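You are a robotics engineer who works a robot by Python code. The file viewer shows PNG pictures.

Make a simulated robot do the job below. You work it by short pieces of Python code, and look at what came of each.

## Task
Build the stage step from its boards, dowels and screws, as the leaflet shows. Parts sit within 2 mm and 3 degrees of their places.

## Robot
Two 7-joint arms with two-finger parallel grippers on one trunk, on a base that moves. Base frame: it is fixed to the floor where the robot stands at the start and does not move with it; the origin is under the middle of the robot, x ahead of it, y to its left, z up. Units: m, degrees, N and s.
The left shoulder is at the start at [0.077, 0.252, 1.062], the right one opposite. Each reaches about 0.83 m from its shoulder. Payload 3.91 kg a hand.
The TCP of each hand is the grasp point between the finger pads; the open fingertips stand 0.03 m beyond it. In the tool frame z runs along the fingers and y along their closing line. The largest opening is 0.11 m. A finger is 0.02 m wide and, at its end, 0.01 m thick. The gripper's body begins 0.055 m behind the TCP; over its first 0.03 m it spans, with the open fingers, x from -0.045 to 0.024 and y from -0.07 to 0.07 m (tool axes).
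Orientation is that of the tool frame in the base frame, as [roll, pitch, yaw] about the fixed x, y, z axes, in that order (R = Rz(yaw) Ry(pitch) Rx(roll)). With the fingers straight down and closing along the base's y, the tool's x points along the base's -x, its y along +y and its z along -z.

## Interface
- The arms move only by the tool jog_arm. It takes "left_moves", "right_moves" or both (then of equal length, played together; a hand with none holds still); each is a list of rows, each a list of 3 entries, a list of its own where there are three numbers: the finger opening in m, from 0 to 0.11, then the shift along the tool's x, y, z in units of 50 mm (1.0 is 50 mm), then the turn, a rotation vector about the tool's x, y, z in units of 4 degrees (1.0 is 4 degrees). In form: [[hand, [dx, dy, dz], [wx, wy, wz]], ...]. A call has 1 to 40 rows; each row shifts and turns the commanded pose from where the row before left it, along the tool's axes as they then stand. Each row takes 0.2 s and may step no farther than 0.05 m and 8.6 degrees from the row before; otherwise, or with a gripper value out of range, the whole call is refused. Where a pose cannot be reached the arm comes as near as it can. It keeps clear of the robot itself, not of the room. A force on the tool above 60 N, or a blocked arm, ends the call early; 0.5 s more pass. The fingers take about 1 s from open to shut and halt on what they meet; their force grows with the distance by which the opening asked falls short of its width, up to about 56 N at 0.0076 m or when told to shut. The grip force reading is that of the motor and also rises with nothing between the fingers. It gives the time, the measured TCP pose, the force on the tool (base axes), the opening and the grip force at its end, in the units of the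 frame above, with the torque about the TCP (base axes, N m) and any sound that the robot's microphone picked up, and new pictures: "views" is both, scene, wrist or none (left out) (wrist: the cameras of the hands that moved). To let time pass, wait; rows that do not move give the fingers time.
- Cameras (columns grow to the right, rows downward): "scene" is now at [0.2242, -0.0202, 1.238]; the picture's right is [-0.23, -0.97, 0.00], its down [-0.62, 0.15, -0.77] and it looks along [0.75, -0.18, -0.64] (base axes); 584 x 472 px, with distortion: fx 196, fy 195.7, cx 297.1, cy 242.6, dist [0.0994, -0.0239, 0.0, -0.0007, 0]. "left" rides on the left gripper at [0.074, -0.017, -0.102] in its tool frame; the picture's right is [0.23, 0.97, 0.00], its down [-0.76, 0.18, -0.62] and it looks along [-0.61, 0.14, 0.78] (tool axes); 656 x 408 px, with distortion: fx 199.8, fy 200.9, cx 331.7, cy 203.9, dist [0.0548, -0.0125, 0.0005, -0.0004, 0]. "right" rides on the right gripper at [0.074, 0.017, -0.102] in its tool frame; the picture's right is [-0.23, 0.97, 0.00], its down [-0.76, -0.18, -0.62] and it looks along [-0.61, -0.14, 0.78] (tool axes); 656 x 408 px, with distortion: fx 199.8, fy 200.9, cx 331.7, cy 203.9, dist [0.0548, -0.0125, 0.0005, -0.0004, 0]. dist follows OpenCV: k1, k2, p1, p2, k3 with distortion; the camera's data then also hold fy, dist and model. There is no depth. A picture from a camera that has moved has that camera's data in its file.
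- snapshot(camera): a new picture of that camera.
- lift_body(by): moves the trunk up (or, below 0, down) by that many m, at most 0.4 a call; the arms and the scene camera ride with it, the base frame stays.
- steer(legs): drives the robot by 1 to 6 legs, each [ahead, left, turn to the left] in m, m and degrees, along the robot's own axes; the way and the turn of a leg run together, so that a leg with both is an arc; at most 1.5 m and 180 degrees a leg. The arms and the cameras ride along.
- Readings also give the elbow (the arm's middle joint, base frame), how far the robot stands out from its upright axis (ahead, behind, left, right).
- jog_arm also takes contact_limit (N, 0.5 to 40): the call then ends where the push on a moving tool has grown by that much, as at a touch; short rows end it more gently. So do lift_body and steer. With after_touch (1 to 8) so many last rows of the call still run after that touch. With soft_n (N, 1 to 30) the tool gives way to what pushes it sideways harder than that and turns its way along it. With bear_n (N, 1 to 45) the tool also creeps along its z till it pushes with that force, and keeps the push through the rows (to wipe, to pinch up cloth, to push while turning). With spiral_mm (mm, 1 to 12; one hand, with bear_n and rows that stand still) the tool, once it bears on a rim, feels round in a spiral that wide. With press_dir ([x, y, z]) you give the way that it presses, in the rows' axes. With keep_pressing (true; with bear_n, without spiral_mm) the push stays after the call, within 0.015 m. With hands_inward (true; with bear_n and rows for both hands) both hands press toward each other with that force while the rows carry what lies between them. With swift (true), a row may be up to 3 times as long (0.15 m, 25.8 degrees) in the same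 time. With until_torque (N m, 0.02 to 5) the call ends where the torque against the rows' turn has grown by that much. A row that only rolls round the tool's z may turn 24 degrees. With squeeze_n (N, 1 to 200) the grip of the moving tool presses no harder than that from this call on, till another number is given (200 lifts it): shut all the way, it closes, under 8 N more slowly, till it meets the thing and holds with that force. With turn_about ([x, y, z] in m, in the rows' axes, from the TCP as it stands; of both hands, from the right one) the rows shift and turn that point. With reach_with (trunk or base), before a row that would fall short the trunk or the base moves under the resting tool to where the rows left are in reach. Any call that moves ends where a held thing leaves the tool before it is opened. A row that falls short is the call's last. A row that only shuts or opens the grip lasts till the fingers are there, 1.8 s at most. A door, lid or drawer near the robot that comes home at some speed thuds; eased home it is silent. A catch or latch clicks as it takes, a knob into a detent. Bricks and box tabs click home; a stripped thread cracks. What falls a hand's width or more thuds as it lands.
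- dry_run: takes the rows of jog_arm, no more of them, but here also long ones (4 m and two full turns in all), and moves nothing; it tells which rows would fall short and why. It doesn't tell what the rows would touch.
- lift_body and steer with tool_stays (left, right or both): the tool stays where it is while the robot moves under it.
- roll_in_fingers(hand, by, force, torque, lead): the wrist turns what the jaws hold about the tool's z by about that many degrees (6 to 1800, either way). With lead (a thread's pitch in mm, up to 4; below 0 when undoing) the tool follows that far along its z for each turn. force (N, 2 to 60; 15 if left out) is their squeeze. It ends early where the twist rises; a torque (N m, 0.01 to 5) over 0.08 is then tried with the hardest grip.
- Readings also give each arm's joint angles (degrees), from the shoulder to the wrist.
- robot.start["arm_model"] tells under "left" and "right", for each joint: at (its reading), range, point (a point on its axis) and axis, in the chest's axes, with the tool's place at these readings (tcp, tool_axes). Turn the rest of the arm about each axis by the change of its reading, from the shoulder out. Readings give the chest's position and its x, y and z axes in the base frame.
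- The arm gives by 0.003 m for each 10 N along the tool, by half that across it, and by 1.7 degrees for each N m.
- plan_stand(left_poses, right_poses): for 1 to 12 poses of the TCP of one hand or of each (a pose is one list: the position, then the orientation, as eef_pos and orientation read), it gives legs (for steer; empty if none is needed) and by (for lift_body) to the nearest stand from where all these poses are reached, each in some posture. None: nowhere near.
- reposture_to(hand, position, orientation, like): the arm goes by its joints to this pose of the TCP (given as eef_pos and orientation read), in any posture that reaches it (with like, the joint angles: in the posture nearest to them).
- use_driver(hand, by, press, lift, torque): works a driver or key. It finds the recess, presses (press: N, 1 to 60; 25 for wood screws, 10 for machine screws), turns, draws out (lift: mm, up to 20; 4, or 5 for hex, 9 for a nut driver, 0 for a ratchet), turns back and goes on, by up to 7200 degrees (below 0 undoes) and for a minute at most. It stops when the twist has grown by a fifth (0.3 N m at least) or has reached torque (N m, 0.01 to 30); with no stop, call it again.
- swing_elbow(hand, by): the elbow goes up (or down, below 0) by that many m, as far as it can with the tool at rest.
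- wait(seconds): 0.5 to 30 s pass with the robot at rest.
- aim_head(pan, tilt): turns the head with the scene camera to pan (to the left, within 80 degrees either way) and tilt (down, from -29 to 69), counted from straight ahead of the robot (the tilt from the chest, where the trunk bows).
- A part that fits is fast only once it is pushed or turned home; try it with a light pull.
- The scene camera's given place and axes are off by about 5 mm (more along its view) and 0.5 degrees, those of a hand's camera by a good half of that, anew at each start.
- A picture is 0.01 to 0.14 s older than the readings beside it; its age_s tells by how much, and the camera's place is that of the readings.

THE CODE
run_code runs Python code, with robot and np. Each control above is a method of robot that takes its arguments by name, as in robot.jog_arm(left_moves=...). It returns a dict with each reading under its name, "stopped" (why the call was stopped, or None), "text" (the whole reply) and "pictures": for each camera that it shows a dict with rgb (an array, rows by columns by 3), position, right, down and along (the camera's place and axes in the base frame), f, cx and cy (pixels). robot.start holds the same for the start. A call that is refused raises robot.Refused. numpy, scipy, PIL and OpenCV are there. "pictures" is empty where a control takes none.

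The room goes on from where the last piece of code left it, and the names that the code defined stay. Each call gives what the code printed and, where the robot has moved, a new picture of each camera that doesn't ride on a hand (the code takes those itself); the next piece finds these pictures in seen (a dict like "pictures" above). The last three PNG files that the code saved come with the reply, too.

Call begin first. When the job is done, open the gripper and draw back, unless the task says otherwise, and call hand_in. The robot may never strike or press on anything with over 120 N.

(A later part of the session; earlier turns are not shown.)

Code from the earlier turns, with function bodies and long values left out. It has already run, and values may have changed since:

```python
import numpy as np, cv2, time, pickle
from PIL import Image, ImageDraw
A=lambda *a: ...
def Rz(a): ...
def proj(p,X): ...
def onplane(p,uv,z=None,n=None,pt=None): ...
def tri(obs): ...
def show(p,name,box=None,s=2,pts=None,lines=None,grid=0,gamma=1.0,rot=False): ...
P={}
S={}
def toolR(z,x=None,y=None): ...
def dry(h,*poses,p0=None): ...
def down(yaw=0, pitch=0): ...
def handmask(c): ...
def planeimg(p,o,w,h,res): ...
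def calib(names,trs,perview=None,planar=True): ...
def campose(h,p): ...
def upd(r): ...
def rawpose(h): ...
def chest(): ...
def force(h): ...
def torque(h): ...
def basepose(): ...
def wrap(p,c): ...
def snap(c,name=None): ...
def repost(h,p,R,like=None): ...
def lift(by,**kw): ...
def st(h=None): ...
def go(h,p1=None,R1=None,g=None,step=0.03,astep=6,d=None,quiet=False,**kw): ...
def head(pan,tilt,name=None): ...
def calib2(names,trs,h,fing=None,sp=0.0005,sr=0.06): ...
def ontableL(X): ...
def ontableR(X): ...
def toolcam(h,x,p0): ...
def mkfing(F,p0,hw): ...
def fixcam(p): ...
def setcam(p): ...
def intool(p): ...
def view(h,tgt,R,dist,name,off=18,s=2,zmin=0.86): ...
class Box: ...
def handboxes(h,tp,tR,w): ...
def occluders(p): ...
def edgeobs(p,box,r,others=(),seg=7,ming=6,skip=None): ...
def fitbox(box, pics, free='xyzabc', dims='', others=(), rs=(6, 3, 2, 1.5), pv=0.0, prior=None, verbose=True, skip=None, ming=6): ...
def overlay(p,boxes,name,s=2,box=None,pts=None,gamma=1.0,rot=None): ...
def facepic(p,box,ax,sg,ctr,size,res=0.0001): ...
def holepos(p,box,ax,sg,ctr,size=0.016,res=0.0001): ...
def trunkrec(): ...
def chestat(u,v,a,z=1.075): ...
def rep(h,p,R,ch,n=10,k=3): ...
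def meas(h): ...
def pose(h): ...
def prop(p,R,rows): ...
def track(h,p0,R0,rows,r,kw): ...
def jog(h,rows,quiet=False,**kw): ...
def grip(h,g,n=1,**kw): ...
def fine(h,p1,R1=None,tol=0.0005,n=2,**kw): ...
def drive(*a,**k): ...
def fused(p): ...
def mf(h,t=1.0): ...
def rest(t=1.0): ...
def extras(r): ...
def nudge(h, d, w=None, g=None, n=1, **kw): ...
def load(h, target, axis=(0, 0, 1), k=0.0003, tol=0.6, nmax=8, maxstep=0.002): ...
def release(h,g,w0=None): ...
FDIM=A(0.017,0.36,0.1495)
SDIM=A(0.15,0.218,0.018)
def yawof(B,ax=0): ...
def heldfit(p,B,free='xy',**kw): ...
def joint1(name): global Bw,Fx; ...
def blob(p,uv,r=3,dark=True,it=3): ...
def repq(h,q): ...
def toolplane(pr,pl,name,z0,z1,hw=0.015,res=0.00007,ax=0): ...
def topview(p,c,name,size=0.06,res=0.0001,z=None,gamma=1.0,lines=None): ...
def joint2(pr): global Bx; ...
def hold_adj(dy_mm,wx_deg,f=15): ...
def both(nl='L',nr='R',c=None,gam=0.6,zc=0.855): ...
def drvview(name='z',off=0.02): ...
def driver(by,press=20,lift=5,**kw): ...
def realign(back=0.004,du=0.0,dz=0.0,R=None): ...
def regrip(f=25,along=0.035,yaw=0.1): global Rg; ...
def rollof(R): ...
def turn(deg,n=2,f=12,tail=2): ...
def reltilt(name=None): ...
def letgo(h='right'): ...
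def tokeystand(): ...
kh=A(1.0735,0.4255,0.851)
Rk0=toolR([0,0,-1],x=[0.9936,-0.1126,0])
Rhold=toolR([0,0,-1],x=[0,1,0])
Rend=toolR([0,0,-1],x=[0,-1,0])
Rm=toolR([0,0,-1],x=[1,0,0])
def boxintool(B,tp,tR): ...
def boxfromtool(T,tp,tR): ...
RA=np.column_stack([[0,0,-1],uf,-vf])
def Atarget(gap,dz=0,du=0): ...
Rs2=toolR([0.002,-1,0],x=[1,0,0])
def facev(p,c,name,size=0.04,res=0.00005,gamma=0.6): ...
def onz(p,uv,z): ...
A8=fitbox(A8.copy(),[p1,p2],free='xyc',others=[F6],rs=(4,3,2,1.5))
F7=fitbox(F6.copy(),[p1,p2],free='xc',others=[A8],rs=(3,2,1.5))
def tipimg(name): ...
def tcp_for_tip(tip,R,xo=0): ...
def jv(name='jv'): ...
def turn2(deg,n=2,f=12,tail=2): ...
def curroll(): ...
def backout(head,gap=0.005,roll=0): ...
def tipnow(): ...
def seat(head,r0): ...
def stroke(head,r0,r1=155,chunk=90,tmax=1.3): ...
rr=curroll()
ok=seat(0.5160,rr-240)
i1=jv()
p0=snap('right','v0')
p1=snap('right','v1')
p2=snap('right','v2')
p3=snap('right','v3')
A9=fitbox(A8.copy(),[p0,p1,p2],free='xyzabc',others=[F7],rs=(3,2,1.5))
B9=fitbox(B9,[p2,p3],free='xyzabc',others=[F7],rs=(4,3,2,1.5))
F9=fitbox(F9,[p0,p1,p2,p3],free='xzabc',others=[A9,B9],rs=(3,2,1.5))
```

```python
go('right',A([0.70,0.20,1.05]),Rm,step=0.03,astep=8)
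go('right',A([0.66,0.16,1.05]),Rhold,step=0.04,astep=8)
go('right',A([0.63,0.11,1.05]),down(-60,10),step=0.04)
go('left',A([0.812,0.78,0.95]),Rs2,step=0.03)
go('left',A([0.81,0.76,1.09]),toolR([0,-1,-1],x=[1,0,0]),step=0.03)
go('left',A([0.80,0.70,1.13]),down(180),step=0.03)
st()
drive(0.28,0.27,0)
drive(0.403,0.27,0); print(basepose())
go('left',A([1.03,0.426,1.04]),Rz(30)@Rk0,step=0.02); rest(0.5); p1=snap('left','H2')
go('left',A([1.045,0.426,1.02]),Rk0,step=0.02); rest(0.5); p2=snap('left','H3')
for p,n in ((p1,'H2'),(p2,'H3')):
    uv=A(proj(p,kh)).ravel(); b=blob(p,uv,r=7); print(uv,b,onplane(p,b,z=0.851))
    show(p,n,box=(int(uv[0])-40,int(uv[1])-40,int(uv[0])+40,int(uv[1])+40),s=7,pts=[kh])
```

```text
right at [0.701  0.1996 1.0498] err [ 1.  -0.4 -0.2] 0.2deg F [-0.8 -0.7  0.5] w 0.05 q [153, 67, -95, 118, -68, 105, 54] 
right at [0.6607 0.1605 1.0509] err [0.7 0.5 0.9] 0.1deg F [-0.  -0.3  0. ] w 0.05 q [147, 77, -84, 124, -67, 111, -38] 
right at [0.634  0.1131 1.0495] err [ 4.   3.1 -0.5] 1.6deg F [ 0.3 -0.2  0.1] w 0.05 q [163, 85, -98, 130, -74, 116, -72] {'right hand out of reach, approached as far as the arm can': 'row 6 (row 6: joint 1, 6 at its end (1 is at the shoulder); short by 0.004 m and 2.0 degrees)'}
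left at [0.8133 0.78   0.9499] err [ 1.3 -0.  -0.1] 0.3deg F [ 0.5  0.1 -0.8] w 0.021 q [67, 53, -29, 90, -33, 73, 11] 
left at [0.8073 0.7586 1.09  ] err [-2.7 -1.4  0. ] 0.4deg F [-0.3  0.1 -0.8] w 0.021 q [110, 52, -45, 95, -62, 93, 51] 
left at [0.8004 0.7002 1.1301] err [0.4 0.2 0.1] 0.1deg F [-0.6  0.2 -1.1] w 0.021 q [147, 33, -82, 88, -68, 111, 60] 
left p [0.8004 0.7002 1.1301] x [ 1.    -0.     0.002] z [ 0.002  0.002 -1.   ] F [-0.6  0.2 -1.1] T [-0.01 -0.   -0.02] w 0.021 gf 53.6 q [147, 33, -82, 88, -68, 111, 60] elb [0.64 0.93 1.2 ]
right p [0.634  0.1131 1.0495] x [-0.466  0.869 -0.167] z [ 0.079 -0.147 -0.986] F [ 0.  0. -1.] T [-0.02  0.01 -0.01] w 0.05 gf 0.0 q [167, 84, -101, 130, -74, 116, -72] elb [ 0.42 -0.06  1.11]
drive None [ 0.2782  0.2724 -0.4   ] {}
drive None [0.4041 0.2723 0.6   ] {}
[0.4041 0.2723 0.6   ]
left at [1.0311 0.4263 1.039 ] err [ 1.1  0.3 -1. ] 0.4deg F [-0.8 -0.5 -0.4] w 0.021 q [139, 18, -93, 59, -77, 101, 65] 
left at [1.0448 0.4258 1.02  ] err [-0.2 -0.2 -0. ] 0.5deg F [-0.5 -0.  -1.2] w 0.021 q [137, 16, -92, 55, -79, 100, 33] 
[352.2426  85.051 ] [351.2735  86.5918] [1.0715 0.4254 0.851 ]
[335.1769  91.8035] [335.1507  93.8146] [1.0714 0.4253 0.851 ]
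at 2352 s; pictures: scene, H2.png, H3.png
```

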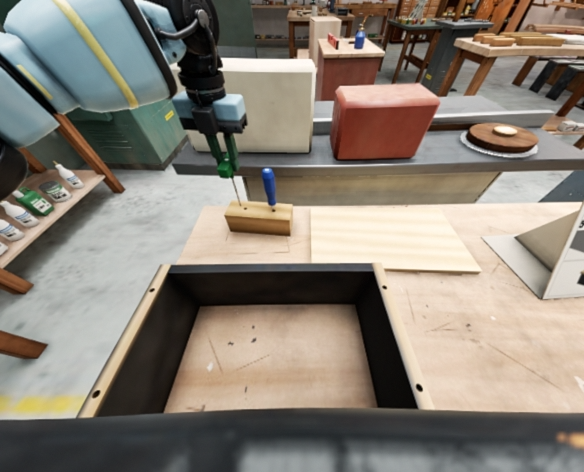

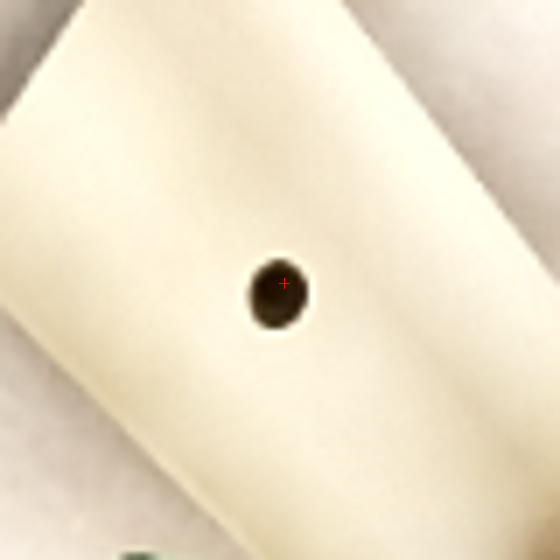

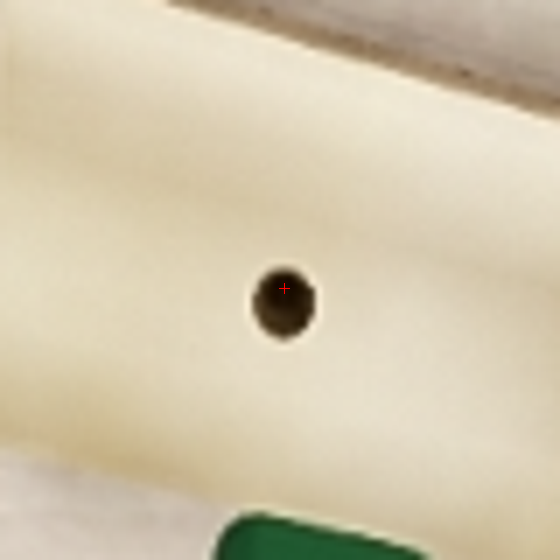

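```python
kp_=A([1.0716,0.4254,0])
go('left',kp_+[0,0,1.0],Rk0,step=0.012); fine('left',kp_+[0,0,0.997],Rk0)
r=go('left',kp_+[0,0,0.93],Rk0,step=0.004,contact_limit=3.5); print(r['stopped'])
if not r['stopped']:
    r=go('left',kp_+[0,0,0.917],Rk0,step=0.001,contact_limit=3); print(r['stopped'])
print(mf('left')); st('left')
if pose('left')[0][2]<0.926:
    release('left',0.04)
    go('left',d=[0,0,0.05],step=0.01,contact_limit=5)
    go('left',A([1.03,0.43,1.03]),step=0.02)
    p=snap('left','k3'); show(p,'k3',s=2,rot=True)
```

```text
left at [1.0711 0.4247 1.0001] err [-0.5 -0.7  0.1] 0.3deg F [-0.5  0.2 -2. ] w 0.021 q [135, 12, -93, 45, -81, 98, 27] 
left fine [1.0714 0.425  0.997 ] err [-0.2 -0.4  0. ] 0.50deg F [-0.3  0.2 -0.7] q [134, 12, -93, 45, -82, 98, 27]
left at [1.072  0.4245 0.9311] err [ 0.4 -0.9  1.1] 0.2deg F [ 1.6 -0.4  0.2] w 0.021 q [129, 14, -94, 50, -84, 92, 29] 
None
  jog left stopped: stopped in row 11 (left hand): the force on the tool changed by as much as was asked; the commanded pose now lies on the row's line, as far along as the tool got 
left at [1.0714 0.4253 0.9242] err [-0.2 -0.1  7.2] 0.1deg F [ 1.  -0.3 -0.1] w 0.021 q [128, 14, -94, 50, -84, 92, 29] 
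stopped in row 11 (left hand): the force on the tool changed by as much as was asked; the commanded pose now lies on the row's line, as far along as the tool got
[ 1.8336  0.0329 -0.46  ]
left p [1.0714 0.4253 0.9242] x [ 0.994 -0.111  0.005] z [ 0.005 -0.001 -1.   ] F [ 2.5 -0.6  0.3] T [ 0.02 -0.17 -0.01] w 0.021 gf 54.0 q [128, 14, -94, 51, -84, 92, 30] elb [0.8  0.58 1.1 ]
release left 0.0399 
left at [1.0713 0.4255 0.974 ] err [ 0.3  0.4 -0.1] 0.0deg F [-0.7 -0.6 -1.1] w 0.0399 q [132, 13, -93, 47, -82, 97, 28] 
left at [1.0299 0.4292 1.0303] err [-0.1 -0.8  0.3] 0.1deg F [ 0.5  0.7 -0.2] w 0.0399 q [137, 19, -90, 61, -79, 102, 36]
at 2368 s; pictures: scene, k3.png
```

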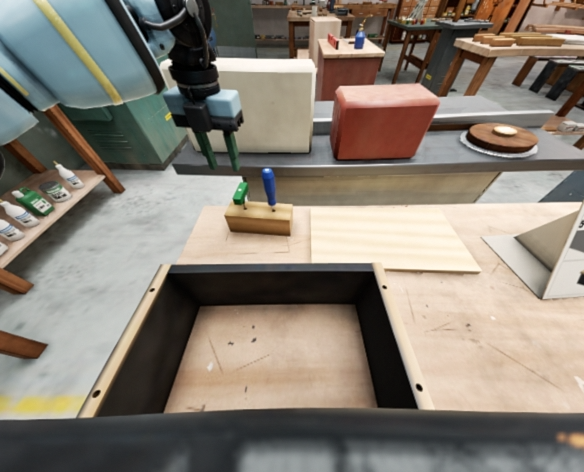

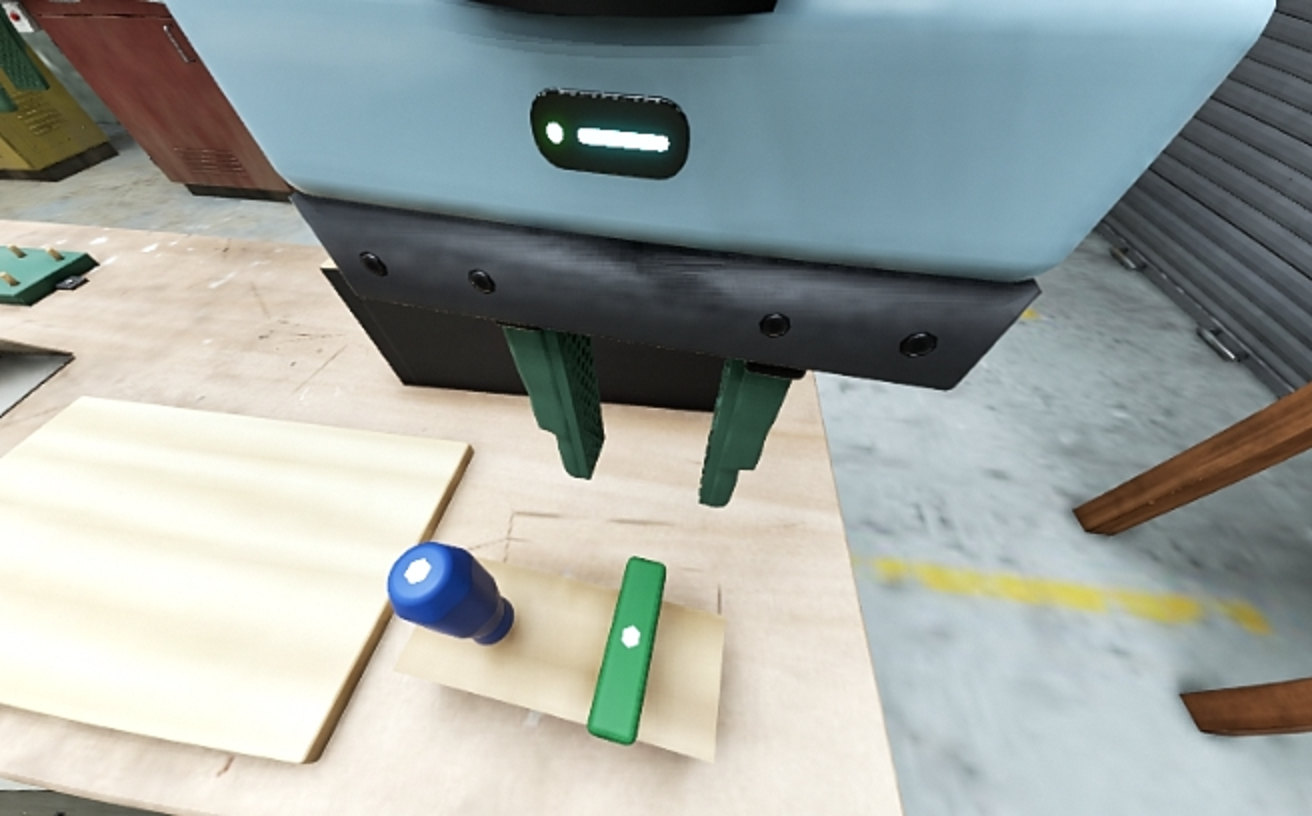

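```python
go('left',A([0.88,0.60,1.07]),step=0.04)
go('right',A([0.80,-0.05,1.02]),down(-60,5),step=0.04)
drive(0.27,0.25,0)
drive(0.27,-0.03,0); print(basepose()); st()
Rw=down(-45,0)
print(dry('right',(A([0.70,-0.48,0.92]),Rw),(A([0.731,-0.45,0.835]),Rw),(A([0.671,-0.566,0.835]),Rw),(A([0.68,-0.5,0.92]),Rw),(A([0.70,-0.1,1.02]),Rw),(A([0.771,0.127,1.02]),Rw),(A([0.771,0.127,0.96]),Rw),(A([0.642,0.127,0.96]),Rw))['text'])
```

```text
left at [0.8795 0.6006 1.0708] err [-0.5  0.6  0.8] 0.2deg F [-0.2  0.1 -0.5] w 0.0399 q [145, 57, -86, 101, -72, 110, 41] 
right at [ 0.8001 -0.0492  1.0204] err [0.1 0.8 0.4] 0.2deg F [-0.1 -0.2  0. ] w 0.05 q [153, 68, -97, 125, -73, 104, -62] 
drive None [ 0.2703  0.2513 -0.4   ] {}
drive None [ 0.2678 -0.0311  0.    ] {}
[ 0.2678 -0.0311  0.    ]
left p [0.7472 0.2938 1.0714] x [ 0.994 -0.113 -0.003] z [-0.003  0.    -1.   ] F [-0.1  1.1 -0.3] T [0.02 0.01 0.  ] w 0.0399 gf 0.0 q [145, 57, -86, 101, -72, 110, 41] elb [0.53 0.49 1.15]
right p [ 0.6674 -0.3555  1.0214] x [-0.495  0.864 -0.091] z [ 0.045 -0.079 -0.996] F [-1.1 -0.5  0.4] T [ 0.    0.02 -0.04] w 0.05 gf 0.0 q [153, 68, -97, 125, -73, 104, -62] elb [ 0.48 -0.58  1.14]
26 right hand would fall short: row 21, 22, 23, 24 (row 21: the arm would meet the robot's body; short by 0.043 m and 0.0 degrees; another posture of the arm reaches the last pose; with reach_with the robot looks for a place from which the rows are in reach)
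right hand would fall short: row 21, 22, 23, 24 (row 21: the arm would meet the robot's body; short by 0.043 m and 0.0 degrees; another posture of the arm reaches the last pose; with reach_with the robot looks for a place from which the rows are in reach)
at 2376 s; pictures: scene
```

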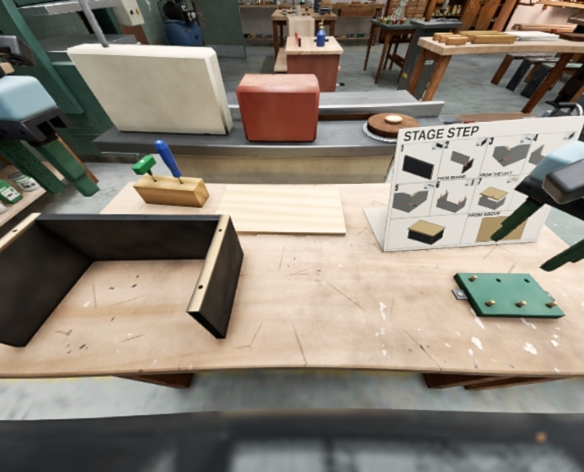

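```python
drive(0.20,-0.20,0); print(basepose())
tc=A([0.695,-0.50,0.81])
view('right',tc,down(0,5),0.20,'w0'); 
view('right',tc,down(-80,5),0.20,'w1')
DW=[A([0.731,-0.450,0.815]),A([0.672,-0.450,0.815]),A([0.672,-0.508,0.815]),A([0.671,-0.566,0.815])]
for n in ('w0','w1'):
    show(P[n],n,box=(220,20,450,210),s=5,pts=DW)
```

```text
drive None [ 0.203  -0.1978  0.1   ] {}
[ 0.203  -0.1978  0.1   ]
right at [ 0.6998 -0.5163  0.8991] err [0.4 0.7 0.1] 0.4deg F [ 0.2 -0.   0.3] w 0.05 q [133, 62, -100, 111, -89, 84, -131] 
right at [ 0.6785 -0.5082  0.8985] err [-0.6 -0.8 -0.4] 0.3deg F [0.8 0.1 0.2] w 0.05 q [137, 60, -104, 114, -88, 89, -46]
at 2386 s; pictures: scene, w0.png, w1.png
```

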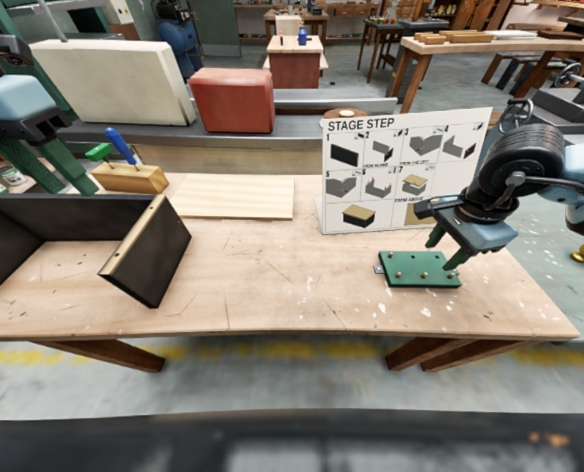

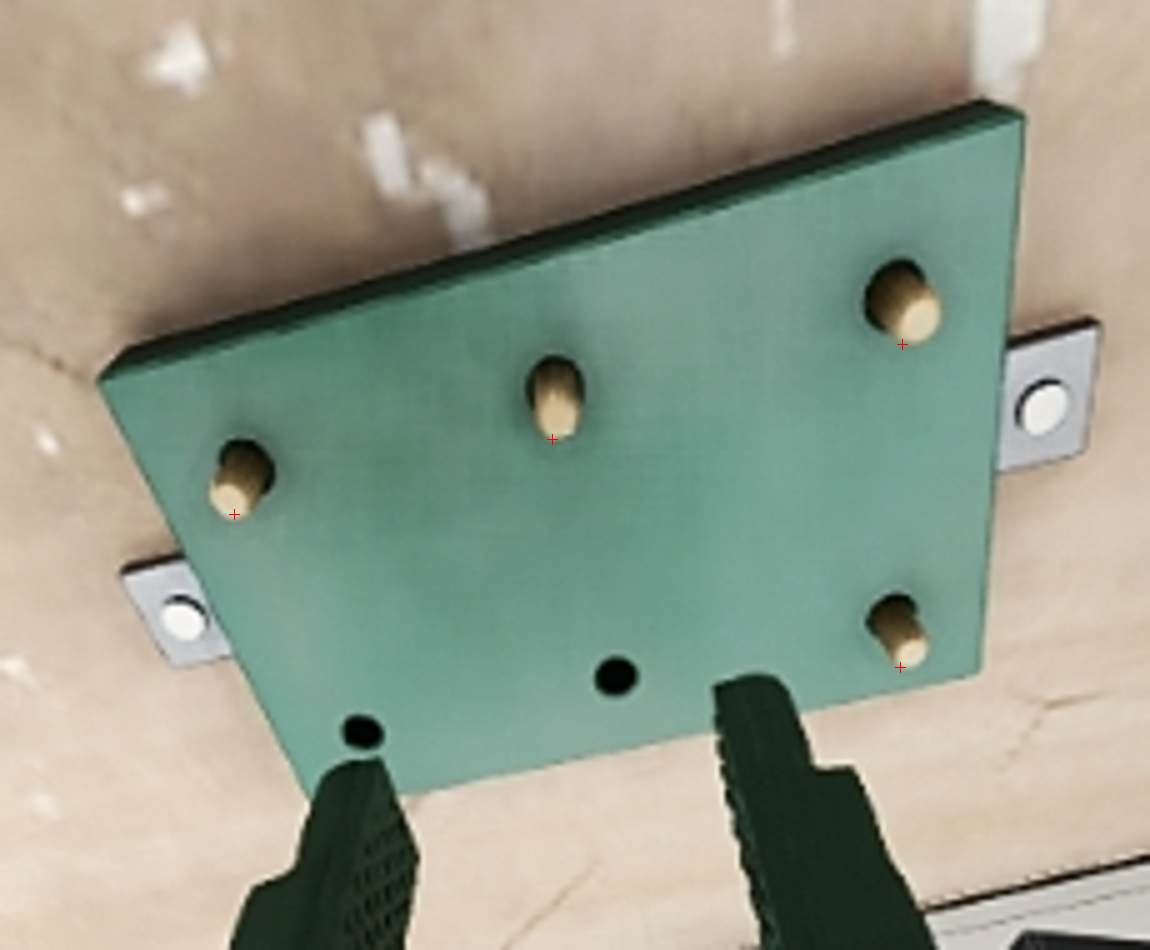

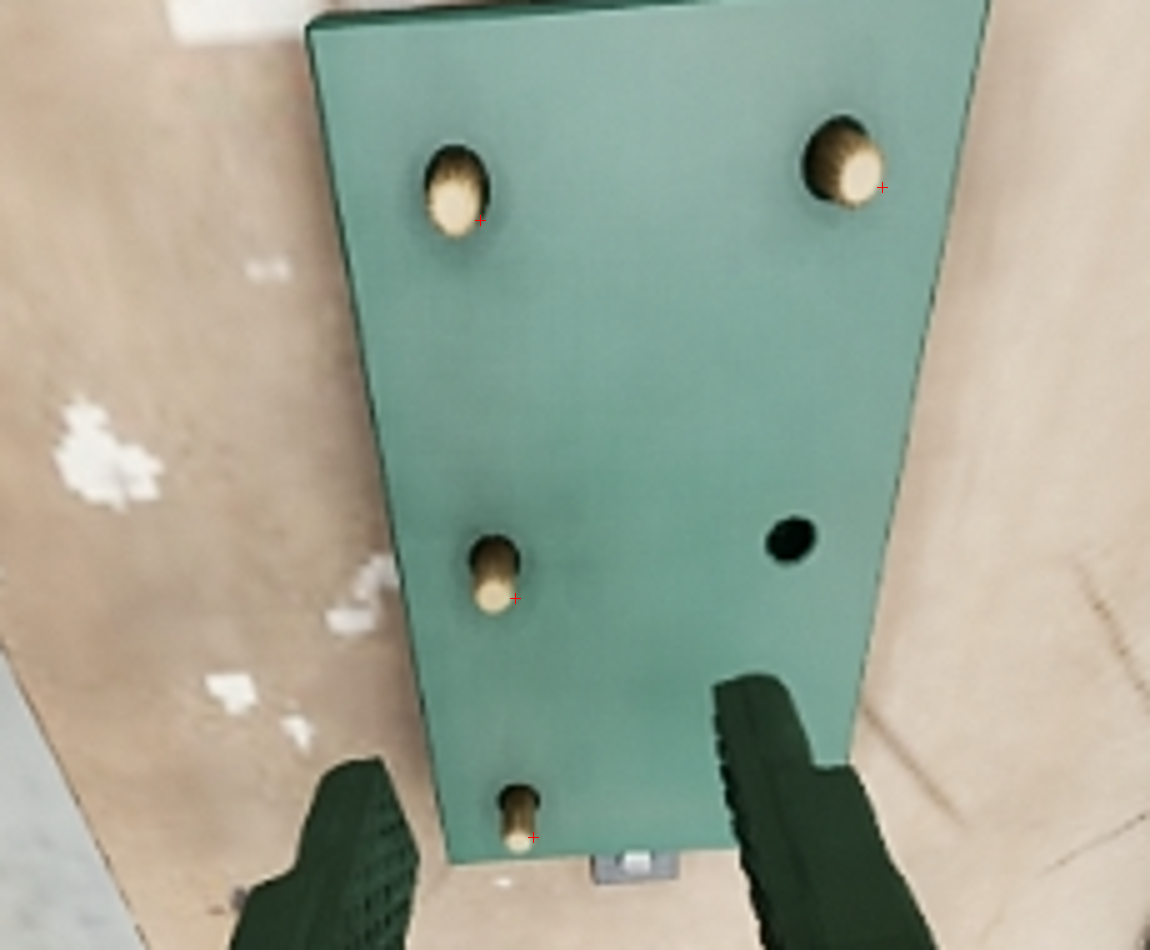

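```python
def px(x,y,b=(220,20),s=5): return (b[0]+x/s-0.5,b[1]+y/s-0.5)
tops=[((910,651),(861,178)),((920,318),(455,207)),((556,417),(492,595)),((231,500),(519,838))]
hols=[((892,618),(841,162)),((900,298),(457,186)),((556,388),(495,563)),((246,466),(520,802))]
DW=[];DH=[]
for (a_,b_),(c_,d_) in zip(tops,hols):
    X,e=tri([(P['w0'],px(*a_)),(P['w1'],px(*b_))]); Y,e2=tri([(P['w0'],px(*c_)),(P['w1'],px(*d_))]); print(X,e,Y,e2); DW.append(X); DH.append(Y)
```

```text
[ 0.7273 -0.4484  0.8156] [[-0.1, 0.2], [-0.2, -0.2]] [ 0.7276 -0.4484  0.8015] [[-0.1, 0.2], [-0.2, -0.2]]
[ 0.6685 -0.4479  0.8163] [[-0.0, 0.1], [-0.1, -0.1]] [ 0.6685 -0.4474  0.8033] [[0.1, -0.2], [0.2, 0.2]]
[ 0.6679 -0.5064  0.8166] [[0.2, -0.4], [0.3, 0.3]] [ 0.6679 -0.5063  0.8026] [[-0.0, 0.0], [-0.0, -0.0]]
[ 0.6678 -0.5647  0.8164] [[0.1, -0.3], [0.2, 0.2]] [ 0.6676 -0.5651  0.8018] [[-0.1, 0.2], [-0.1, -0.1]]
at 2386 s; pictures: none, as the robot has not moved
```

```python
def overdowel(X,R=None,name='w2'):
    R=Rw if R is None else R
    X=A([X[0],X[1],0.816])
    go('right',X+[0,0,0.06],R,g=0.024,step=0.03)
    go('right',X+[0,0,0.036],R,step=0.01); fine('right',X+[0,0,0.036],R)
    rest(0.5); p=snap('right',name); uv=A(proj(p,X)).ravel(); tp,tR=p['tp'],p['tR']
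    ax=tp+tR[:,2]*(tp[2]-0.816)
    show(p,name,box=(int(uv[0])-30,int(uv[1])-30,int(uv[0])+30,int(uv[1])+30),s=10,pts=[ax])
    print('box',int(uv[0])-30,int(uv[1])-30); return p,(int(uv[0])-30,int(uv[1])-30)
p,b0=overdowel(DW[0])
```

```text
right at [ 0.7268 -0.4489  0.8759] err [-0.6 -0.5 -0.1] 0.4deg F [-0.1  0.6  0. ] w 0.0239 q [132, 48, -103, 103, -85, 83, -82] 
right at [ 0.7272 -0.4499  0.8518] err [-0.1 -1.4 -0.2] 0.4deg F [0.  0.2 0.2] w 0.0239 q [129, 48, -104, 103, -87, 81, -81] 
right fine [ 0.7273 -0.4485  0.8521] err [-0.1 -0.1  0.1] 0.46deg F [-0.2  0.  -0.3] q [129, 48, -103, 103, -87, 81, -81]
box 301 142
at 2390 s; pictures: scene, w2.png
```

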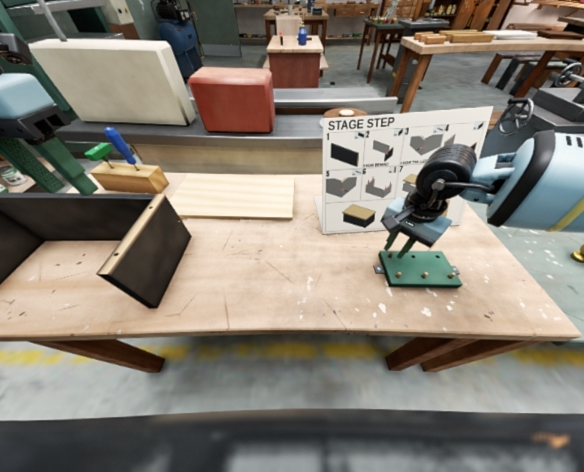

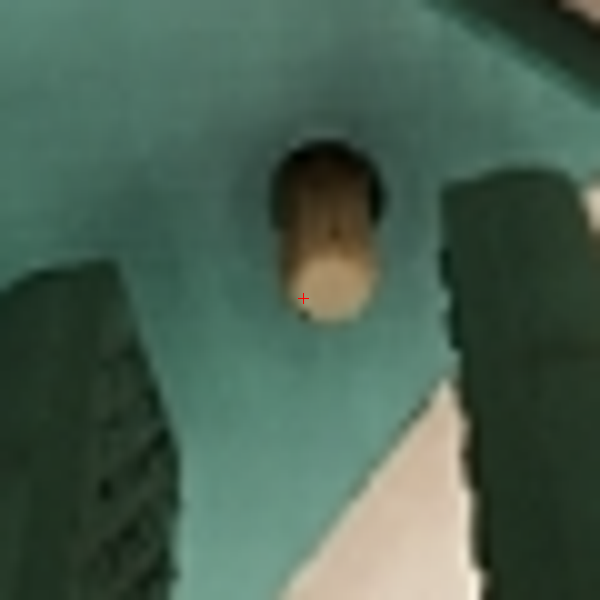

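```python
uv=px(331,289,b0,10)
print(onplane(p,uv,z=0.816),p['tp'],p['tool'][0],p['fk'][0],onz(p,uv,p['tp'][2]-0.816))
print(p['tR'].round(4)); print(p['tool'][1].round(4)); print(p['fk'][1].round(4))
X,e=tri([(P['w0'],px(910,651)),(P['w1'],px(861,178)),(p,uv)]); print(X,e)
rest(1.0); p=snap('right','w3'); print(p['tp'],p['tool'][0],p['fk'][0])
tp,tR=p['tp'],p['tR']; w=S['right_gripper_width']/2
pts=[tp+tR@A([x,y,0.03]) for x in (-0.01,0.01) for y in (-w,w)]+[tp+tR[:,2]*(tp[2]-0.816)]
show(p,'w3',box=(290,130,380,220),s=10,pts=pts)
```

```text
[ 0.7283 -0.4461  0.816 ] [ 0.7268 -0.448   0.8518] [ 0.7274 -0.4488  0.8524] [ 0.7267 -0.4481  0.8517] [0.0004 0.0023 0.0358]
[[-0.7034  0.7108  0.0029]
 [ 0.7108  0.7034  0.0014]
 [-0.001   0.0031 -1.    ]]
[[-0.7034  0.7108  0.0037]
 [ 0.7108  0.7034  0.0012]
 [-0.0017  0.0035 -1.    ]]
[[-0.7034  0.7108  0.003 ]
 [ 0.7108  0.7034  0.0023]
 [-0.0004  0.0038 -1.    ]]
[ 0.7287 -0.448   0.8131] [[-0.4, 0.0], [1.0, -1.6], [-0.9, 0.3]]
[ 0.7268 -0.448   0.8518] [ 0.7274 -0.4488  0.8523] [ 0.7267 -0.4481  0.8517]
at 2391 s; pictures: scene, w3.png
```

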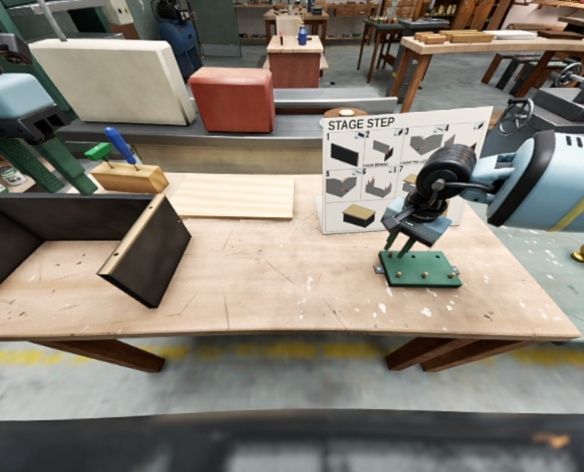

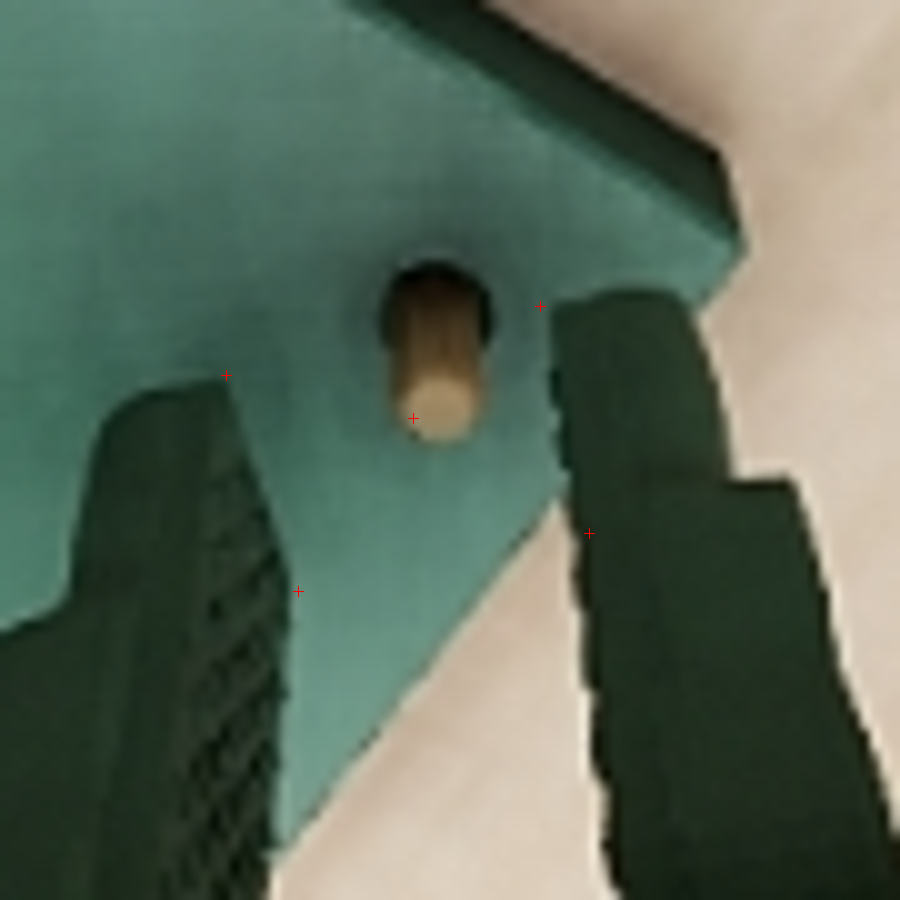

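```python
def patch(p,c,z,size=0.02,res=0.0001):
    n=int(size/res); xs=(np.arange(n)-n/2+0.5)*res
    U,V=np.meshgrid(xs,xs,indexing='ij')
    X=np.stack([c[0]+U,c[1]+V,np.full_like(U,z)],-1).reshape(-1,3)
    uv=A(proj(p,X)).reshape(n,n,2).astype(np.float32)
    return cv2.remap(p['rgb'],uv[...,0],uv[...,1],cv2.INTER_CUBIC).astype(np.float32),xs
def disc(r,res=0.0001):
    k=int(r/res)+1; y,x=np.mgrid[-k:k+1,-k:k+1]; m=((x*x+y*y)*res*res<=r*r).astype(np.float32); return m/m.sum()
def findtop(p,c,z=0.816):
    im,xs=patch(p,c,z); s=cv2.filter2D(im[...,0]*2-im[...,2],-1,disc(0.0032),borderType=cv2.BORDER_REPLICATE)
    i,j=np.unravel_index(np.argmax(s),s.shape); return A([c[0]+xs[i],c[1]+xs[j],z])
def servodowel(X,R=None,name='w2'):
    for k in range(3):
        rest(0.5); p=snap('right',name); X=findtop(p,X); tp,tR=p['tp'],p['tR']
        e=X-(tp+tR[:,2]*(tp[2]-0.816)); print('dowel off',(tR.T@e*1000).round(1))
        if np.hypot(e[0],e[1])<0.0005: break
        nudge('right',[e[0],e[1],0])
    uv=A(proj(p,X)).ravel(); show(p,name,box=(int(uv[0])-30,int(uv[1])-30,int(uv[0])+30,int(uv[1])+30),s=8,pts=[X,tp+tR[:,2]*(tp[2]-0.816)])
def pickdowel(name='w4'):
    z=pose('right')[0][2]
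    nudge('right',[0,0,0.836-z],n=4,contact_limit=3)
    grip('right',0.0,squeeze_n=40); print(mf('right',0.5)); st('right')
    go('right',d=[0,0,0.03],step=0.004,contact_limit=8)
    go('right',d=[0,0,0.03],step=0.015)
    rest(0.5); p=snap('right',name); tp,tR=p['tp'],p['tR']
    show(p,name,box=(300,130,370,210),s=10,pts=[tp+tR[:,2]*z for z in (0.02,0.03,0.04,0.05,0.055)])
servodowel(DW[0]); pickdowel()
```

```text
dowel off [1.  2.5 0. ]
dowel off [-1.  -0.3 -0. ]
dowel off [ 0.7 -0.4 -0. ]
grip right 0.0061 48.3 F [ 0.3  0.6 -0.2] T [ 0.01 -0.01  0.02] 
[-0.1174 -0.1695 -0.29  ]
right p [ 0.7274 -0.4454  0.8356] x [-0.703  0.711 -0.002] z [ 0.004  0.001 -1.   ] F [-0.3 -0.1  0.1] T [ 0.02 -0.03 -0.01] w 0.0061 gf 48.1 q [128, 48, -104, 102, -89, 80, -80] elb [ 0.53 -0.67  1.08]
right at [ 0.7279 -0.4453  0.8657] err [0.5 0.1 0. ] 0.1deg F [ 0.2  0.2 -0.2] w 0.0061 q [130, 48, -102, 102, -86, 83, -81] 
right at [ 0.7271 -0.4443  0.8951] err [-0.8  1.1 -0.6] 0.1deg F [ 0.2 -0.1  0.2] w 0.0061 q [133, 48, -101, 102, -84, 85, -81]
at 2401 s; pictures: scene, w2.png, w4.png
```

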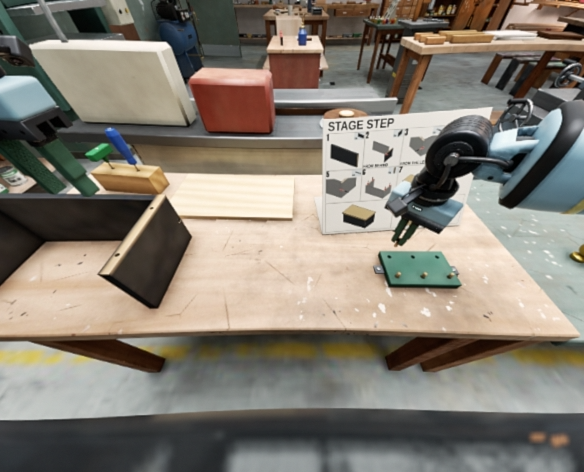

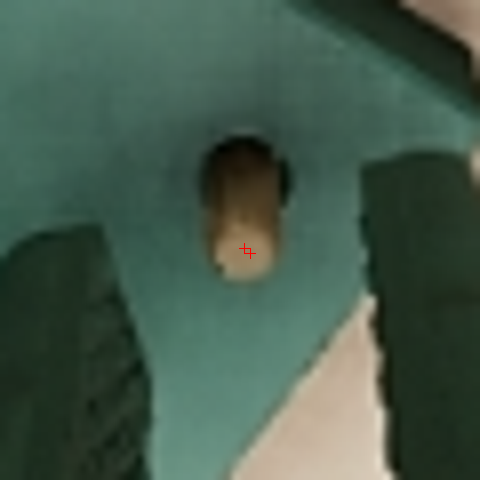

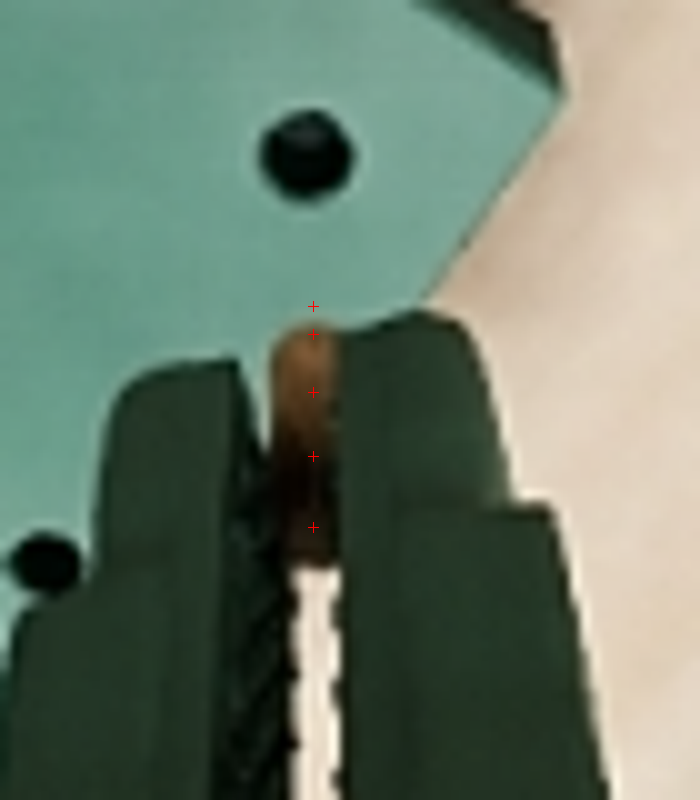

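```python
def findhole(p,c,z=0.93,size=0.024):
    im,xs=patch(p,c,z,size); g=im.mean(2)
    s=cv2.filter2D(g,-1,disc(0.004),borderType=cv2.BORDER_REPLICATE)-cv2.filter2D(g,-1,disc(0.0062),borderType=cv2.BORDER_REPLICATE)
    i,j=np.unravel_index(np.argmin(s),s.shape); return A([c[0]+xs[i],c[1]+xs[j],z])
go('right',A([0.68,-0.36,1.02]),Rw,step=0.03)
drive(0.21,0.24,0); print(basepose())
HL=[A([0.771,0.1278,0.93]),A([0.642,0.1276,0.93])]; HA=[A([0.7715,0.5056,0.93]),A([0.6427,0.5054,0.93])]
go('right',HL[0]+[-0.02,0,0.085],down(-90),step=0.03); rest(0.5); p1=snap('right','h0')
go('right',HL[0]+[-0.02,0,0.075],down(0),step=0.03,astep=8); rest(0.5); p2=snap('right','h1')
h1=findhole(p1,HL[0]); h2=findhole(p2,HL[0]); print(h1,h2)
print(tri([(p1,A(proj(p1,h1)).ravel()),(p2,A(proj(p2,h2)).ravel())]))
show(p1,'h0',s=2,rot=True,pts=[h1]); show(p2,'h1',s=2,rot=True,pts=[h2])
```

```text
right at [ 0.6829 -0.3603  1.0208] err [ 2.9 -0.3  0.8] 0.3deg F [-0.8  0.1  0.2] w 0.0061 q [144, 38, -93, 105, -70, 96, -68] 
drive None [0.2049 0.25   0.9   ] {}
[0.2049 0.25   0.9   ]
right at [0.7509 0.129  1.0142] err [-0.1  1.2 -0.8] 0.2deg F [-0.1  0.6  0.8] w 0.0061 q [144, 27, -98, 88, -70, 93, -29] 
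right at [0.7505 0.1275 1.0053] err [-0.5 -0.3  0.3] 0.2deg F [-0.5 -0.5 -0.2] w 0.0061 q [139, 28, -92, 88, -75, 97, -118] 
[0.7707 0.124  0.93  ] [0.7659 0.124  0.93  ]
(array([0.7701, 0.1222, 0.9232]), [[-0.8, -0.9], [-0.8, 0.9]])
at 2413 s; pictures: scene, h0.png, h1.png
```

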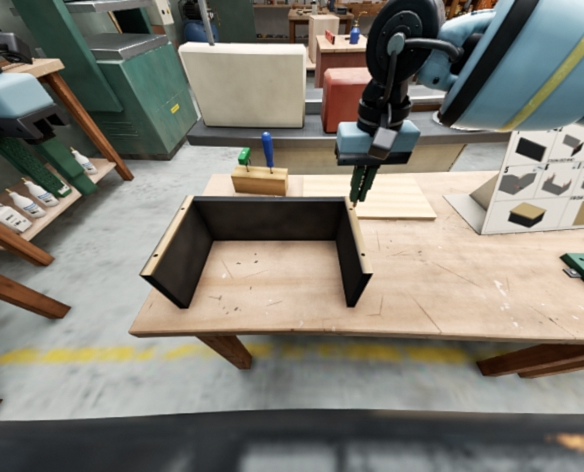

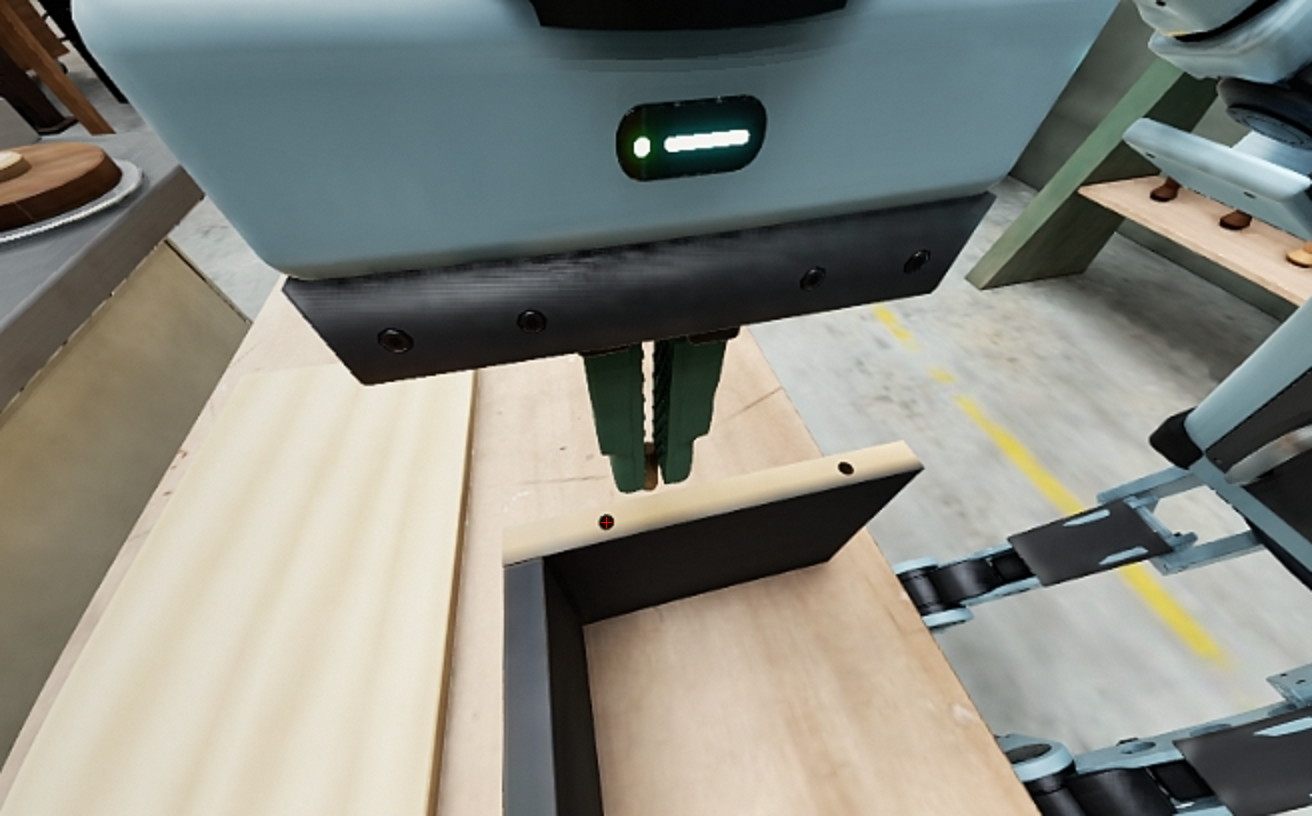

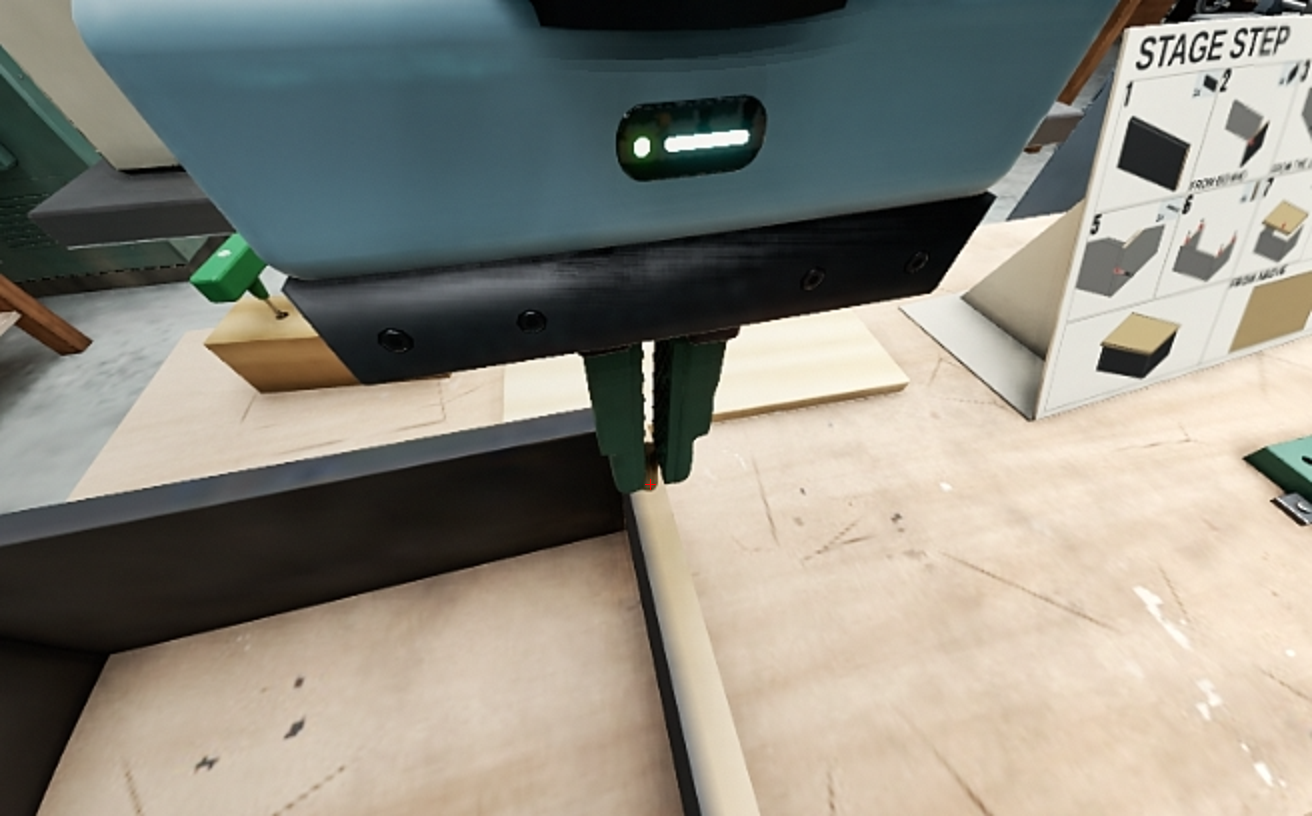

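```python
Rh_=down(-90)
def servohole(X,name='h2',dx=0.0):
    go('right',A([X[0],X[1],1.0]),Rh_,step=0.02,astep=8); fine('right',A([X[0],X[1],0.997]),Rh_)
    for k in range(4):
        rest(0.5); p=snap('right',name); X=findhole(p,X); tp,tR=p['tp'],p['tR']
        ax=tp+tR[:,2]*(tp[2]-0.93)+dx*tR[:,0]; e=X-ax; print('hole',X.round(4),'off',(tR.T@e*1000).round(1))
        if np.hypot(e[0],e[1])<0.0005: break
        nudge('right',[0.8*e[0],0.8*e[1],0])
    uv=A(proj(p,X)).ravel(); show(p,name,box=(int(uv[0])-30,int(uv[1])-25,int(uv[0])+30,int(uv[1])+45),s=9,pts=[X,ax])
    return X
X=servohole(h1)
r=nudge('right',[0,0,-0.028],n=20,contact_limit=4)
print(mf('right'),torque('right')); st('right')
p=snap('right','h3'); uv=A(proj(p,X)).ravel(); show(p,'h3',box=(int(uv[0])-30,int(uv[1])-25,int(uv[0])+30,int(uv[1])+45),s=9,pts=[X])
```

```text
right at [0.7702 0.1244 1.0006] err [-0.4  0.3  0.6] 0.4deg F [-0.4 -0.9  0.1] w 0.0061 q [143, 26, -99, 84, -72, 92, -33] 
right fine [0.771  0.1242 0.9967] err [ 0.3  0.1 -0.3] 0.57deg F [-1.3  0.5  0.2] q [142, 26, -99, 84, -72, 92, -33]
hole [0.7714 0.1257 0.93  ] off [0.7 0.7 0. ]
hole [0.7714 0.1257 0.93  ] off [0.6 0.7 0. ]
hole [0.7714 0.1249 0.93  ] off [-0.4 -0.3 -0. ]
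hole [0.7714 0.124  0.93  ] off [ 0.4 -0.4  0. ]
  jog right stopped: stopped in row 14 (right hand): the force on the tool changed by as much as was asked; the commanded pose now lies on the row's line, as far along as the tool got 
[-0.0577  0.3061 -0.16  ] [-0.004 -0.022  0.02 ]
right p [0.7729 0.1245 0.9814] x [0.007 1.    0.007] z [-0.002  0.007 -1.   ] F [ 0.2 -0.1  0.7] T [-0.   -0.02  0.02] w 0.0061 gf 48.0 q [141, 26, -100, 84, -73, 90, -32] elb [ 0.58 -0.12  1.16]
at 2425 s; pictures: scene, h2.png, h3.png
```

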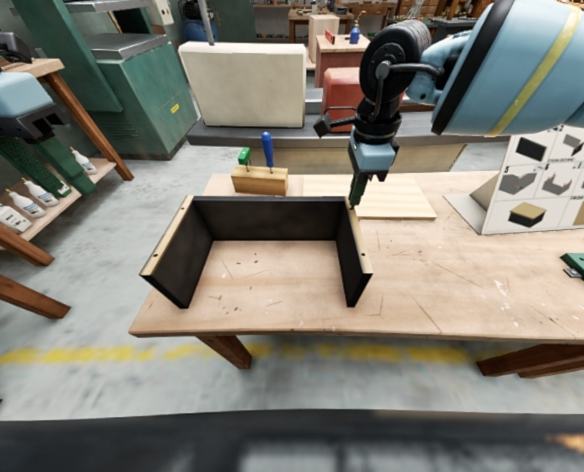

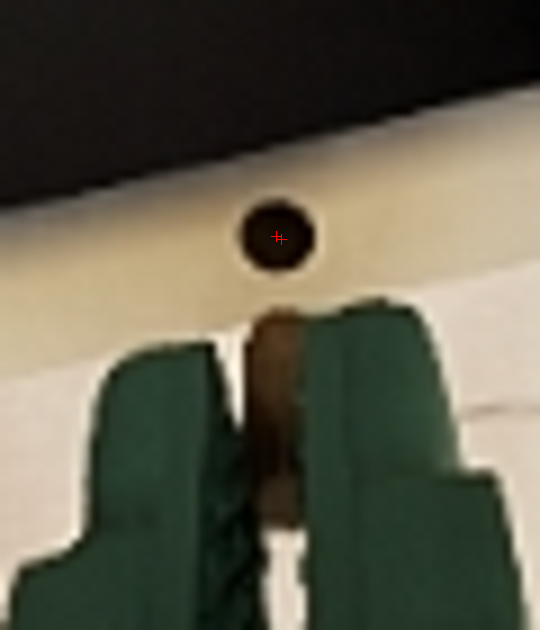

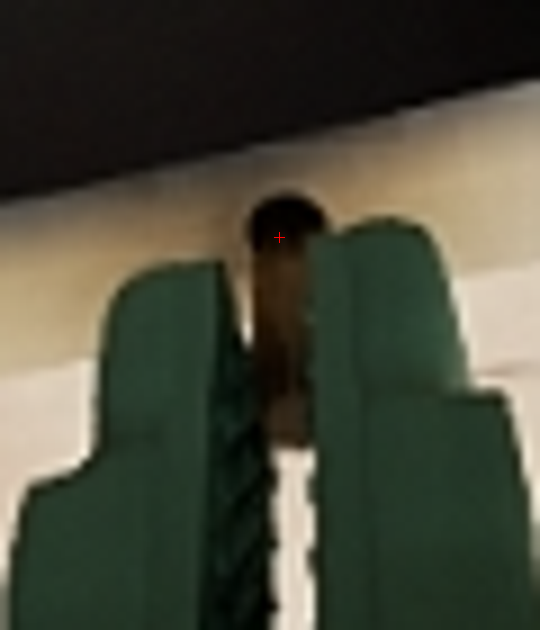

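```python
nudge('right',[0.0002,0.0019,0.001],n=2)
rest(0.5); p=snap('right','h3'); uv=A(proj(p,X)).ravel(); show(p,'h3',box=(int(uv[0])-20,int(uv[1])-15,int(uv[0])+20,int(uv[1])+25),s=14,pts=[X],gamma=0.6); st('right')
r=nudge('right',[0,0,-0.008],n=10,contact_limit=5)
print(mf('right'),torque('right')); st('right')
p=snap('right','h4'); uv=A(proj(p,X)).ravel(); show(p,'h4',box=(int(uv[0])-20,int(uv[1])-15,int(uv[0])+20,int(uv[1])+25),s=14,pts=[X],gamma=0.6)
```

```text
right p [0.773  0.1269 0.9827] x [0.007 1.    0.007] z [-0.002  0.007 -1.   ] F [-0.   0.7 -0.4] T [-0.03 -0.02 -0.01] w 0.0061 gf 48.0 q [141, 26, -100, 84, -73, 91, -32] elb [ 0.58 -0.12  1.16]
  jog right stopped: stopped in row 10 (right hand): the force on the tool changed by as much as was asked; the commanded pose now lies on the row's line, as far along as the tool got 
[-0.1793 -0.1354 -0.38  ] [ 0.0124 -0.0068 -0.05  ]
right p [0.7723 0.1274 0.9782] x [0.009 1.    0.007] z [ 0.002  0.007 -1.   ] F [-0.3  0.8 -0.4] T [ 0.01 -0.01 -0.05] w 0.0061 gf 48.3 q [141, 26, -100, 85, -73, 90, -32] elb [ 0.59 -0.12  1.15]
at 2430 s; pictures: scene, h3.png, h4.png
```

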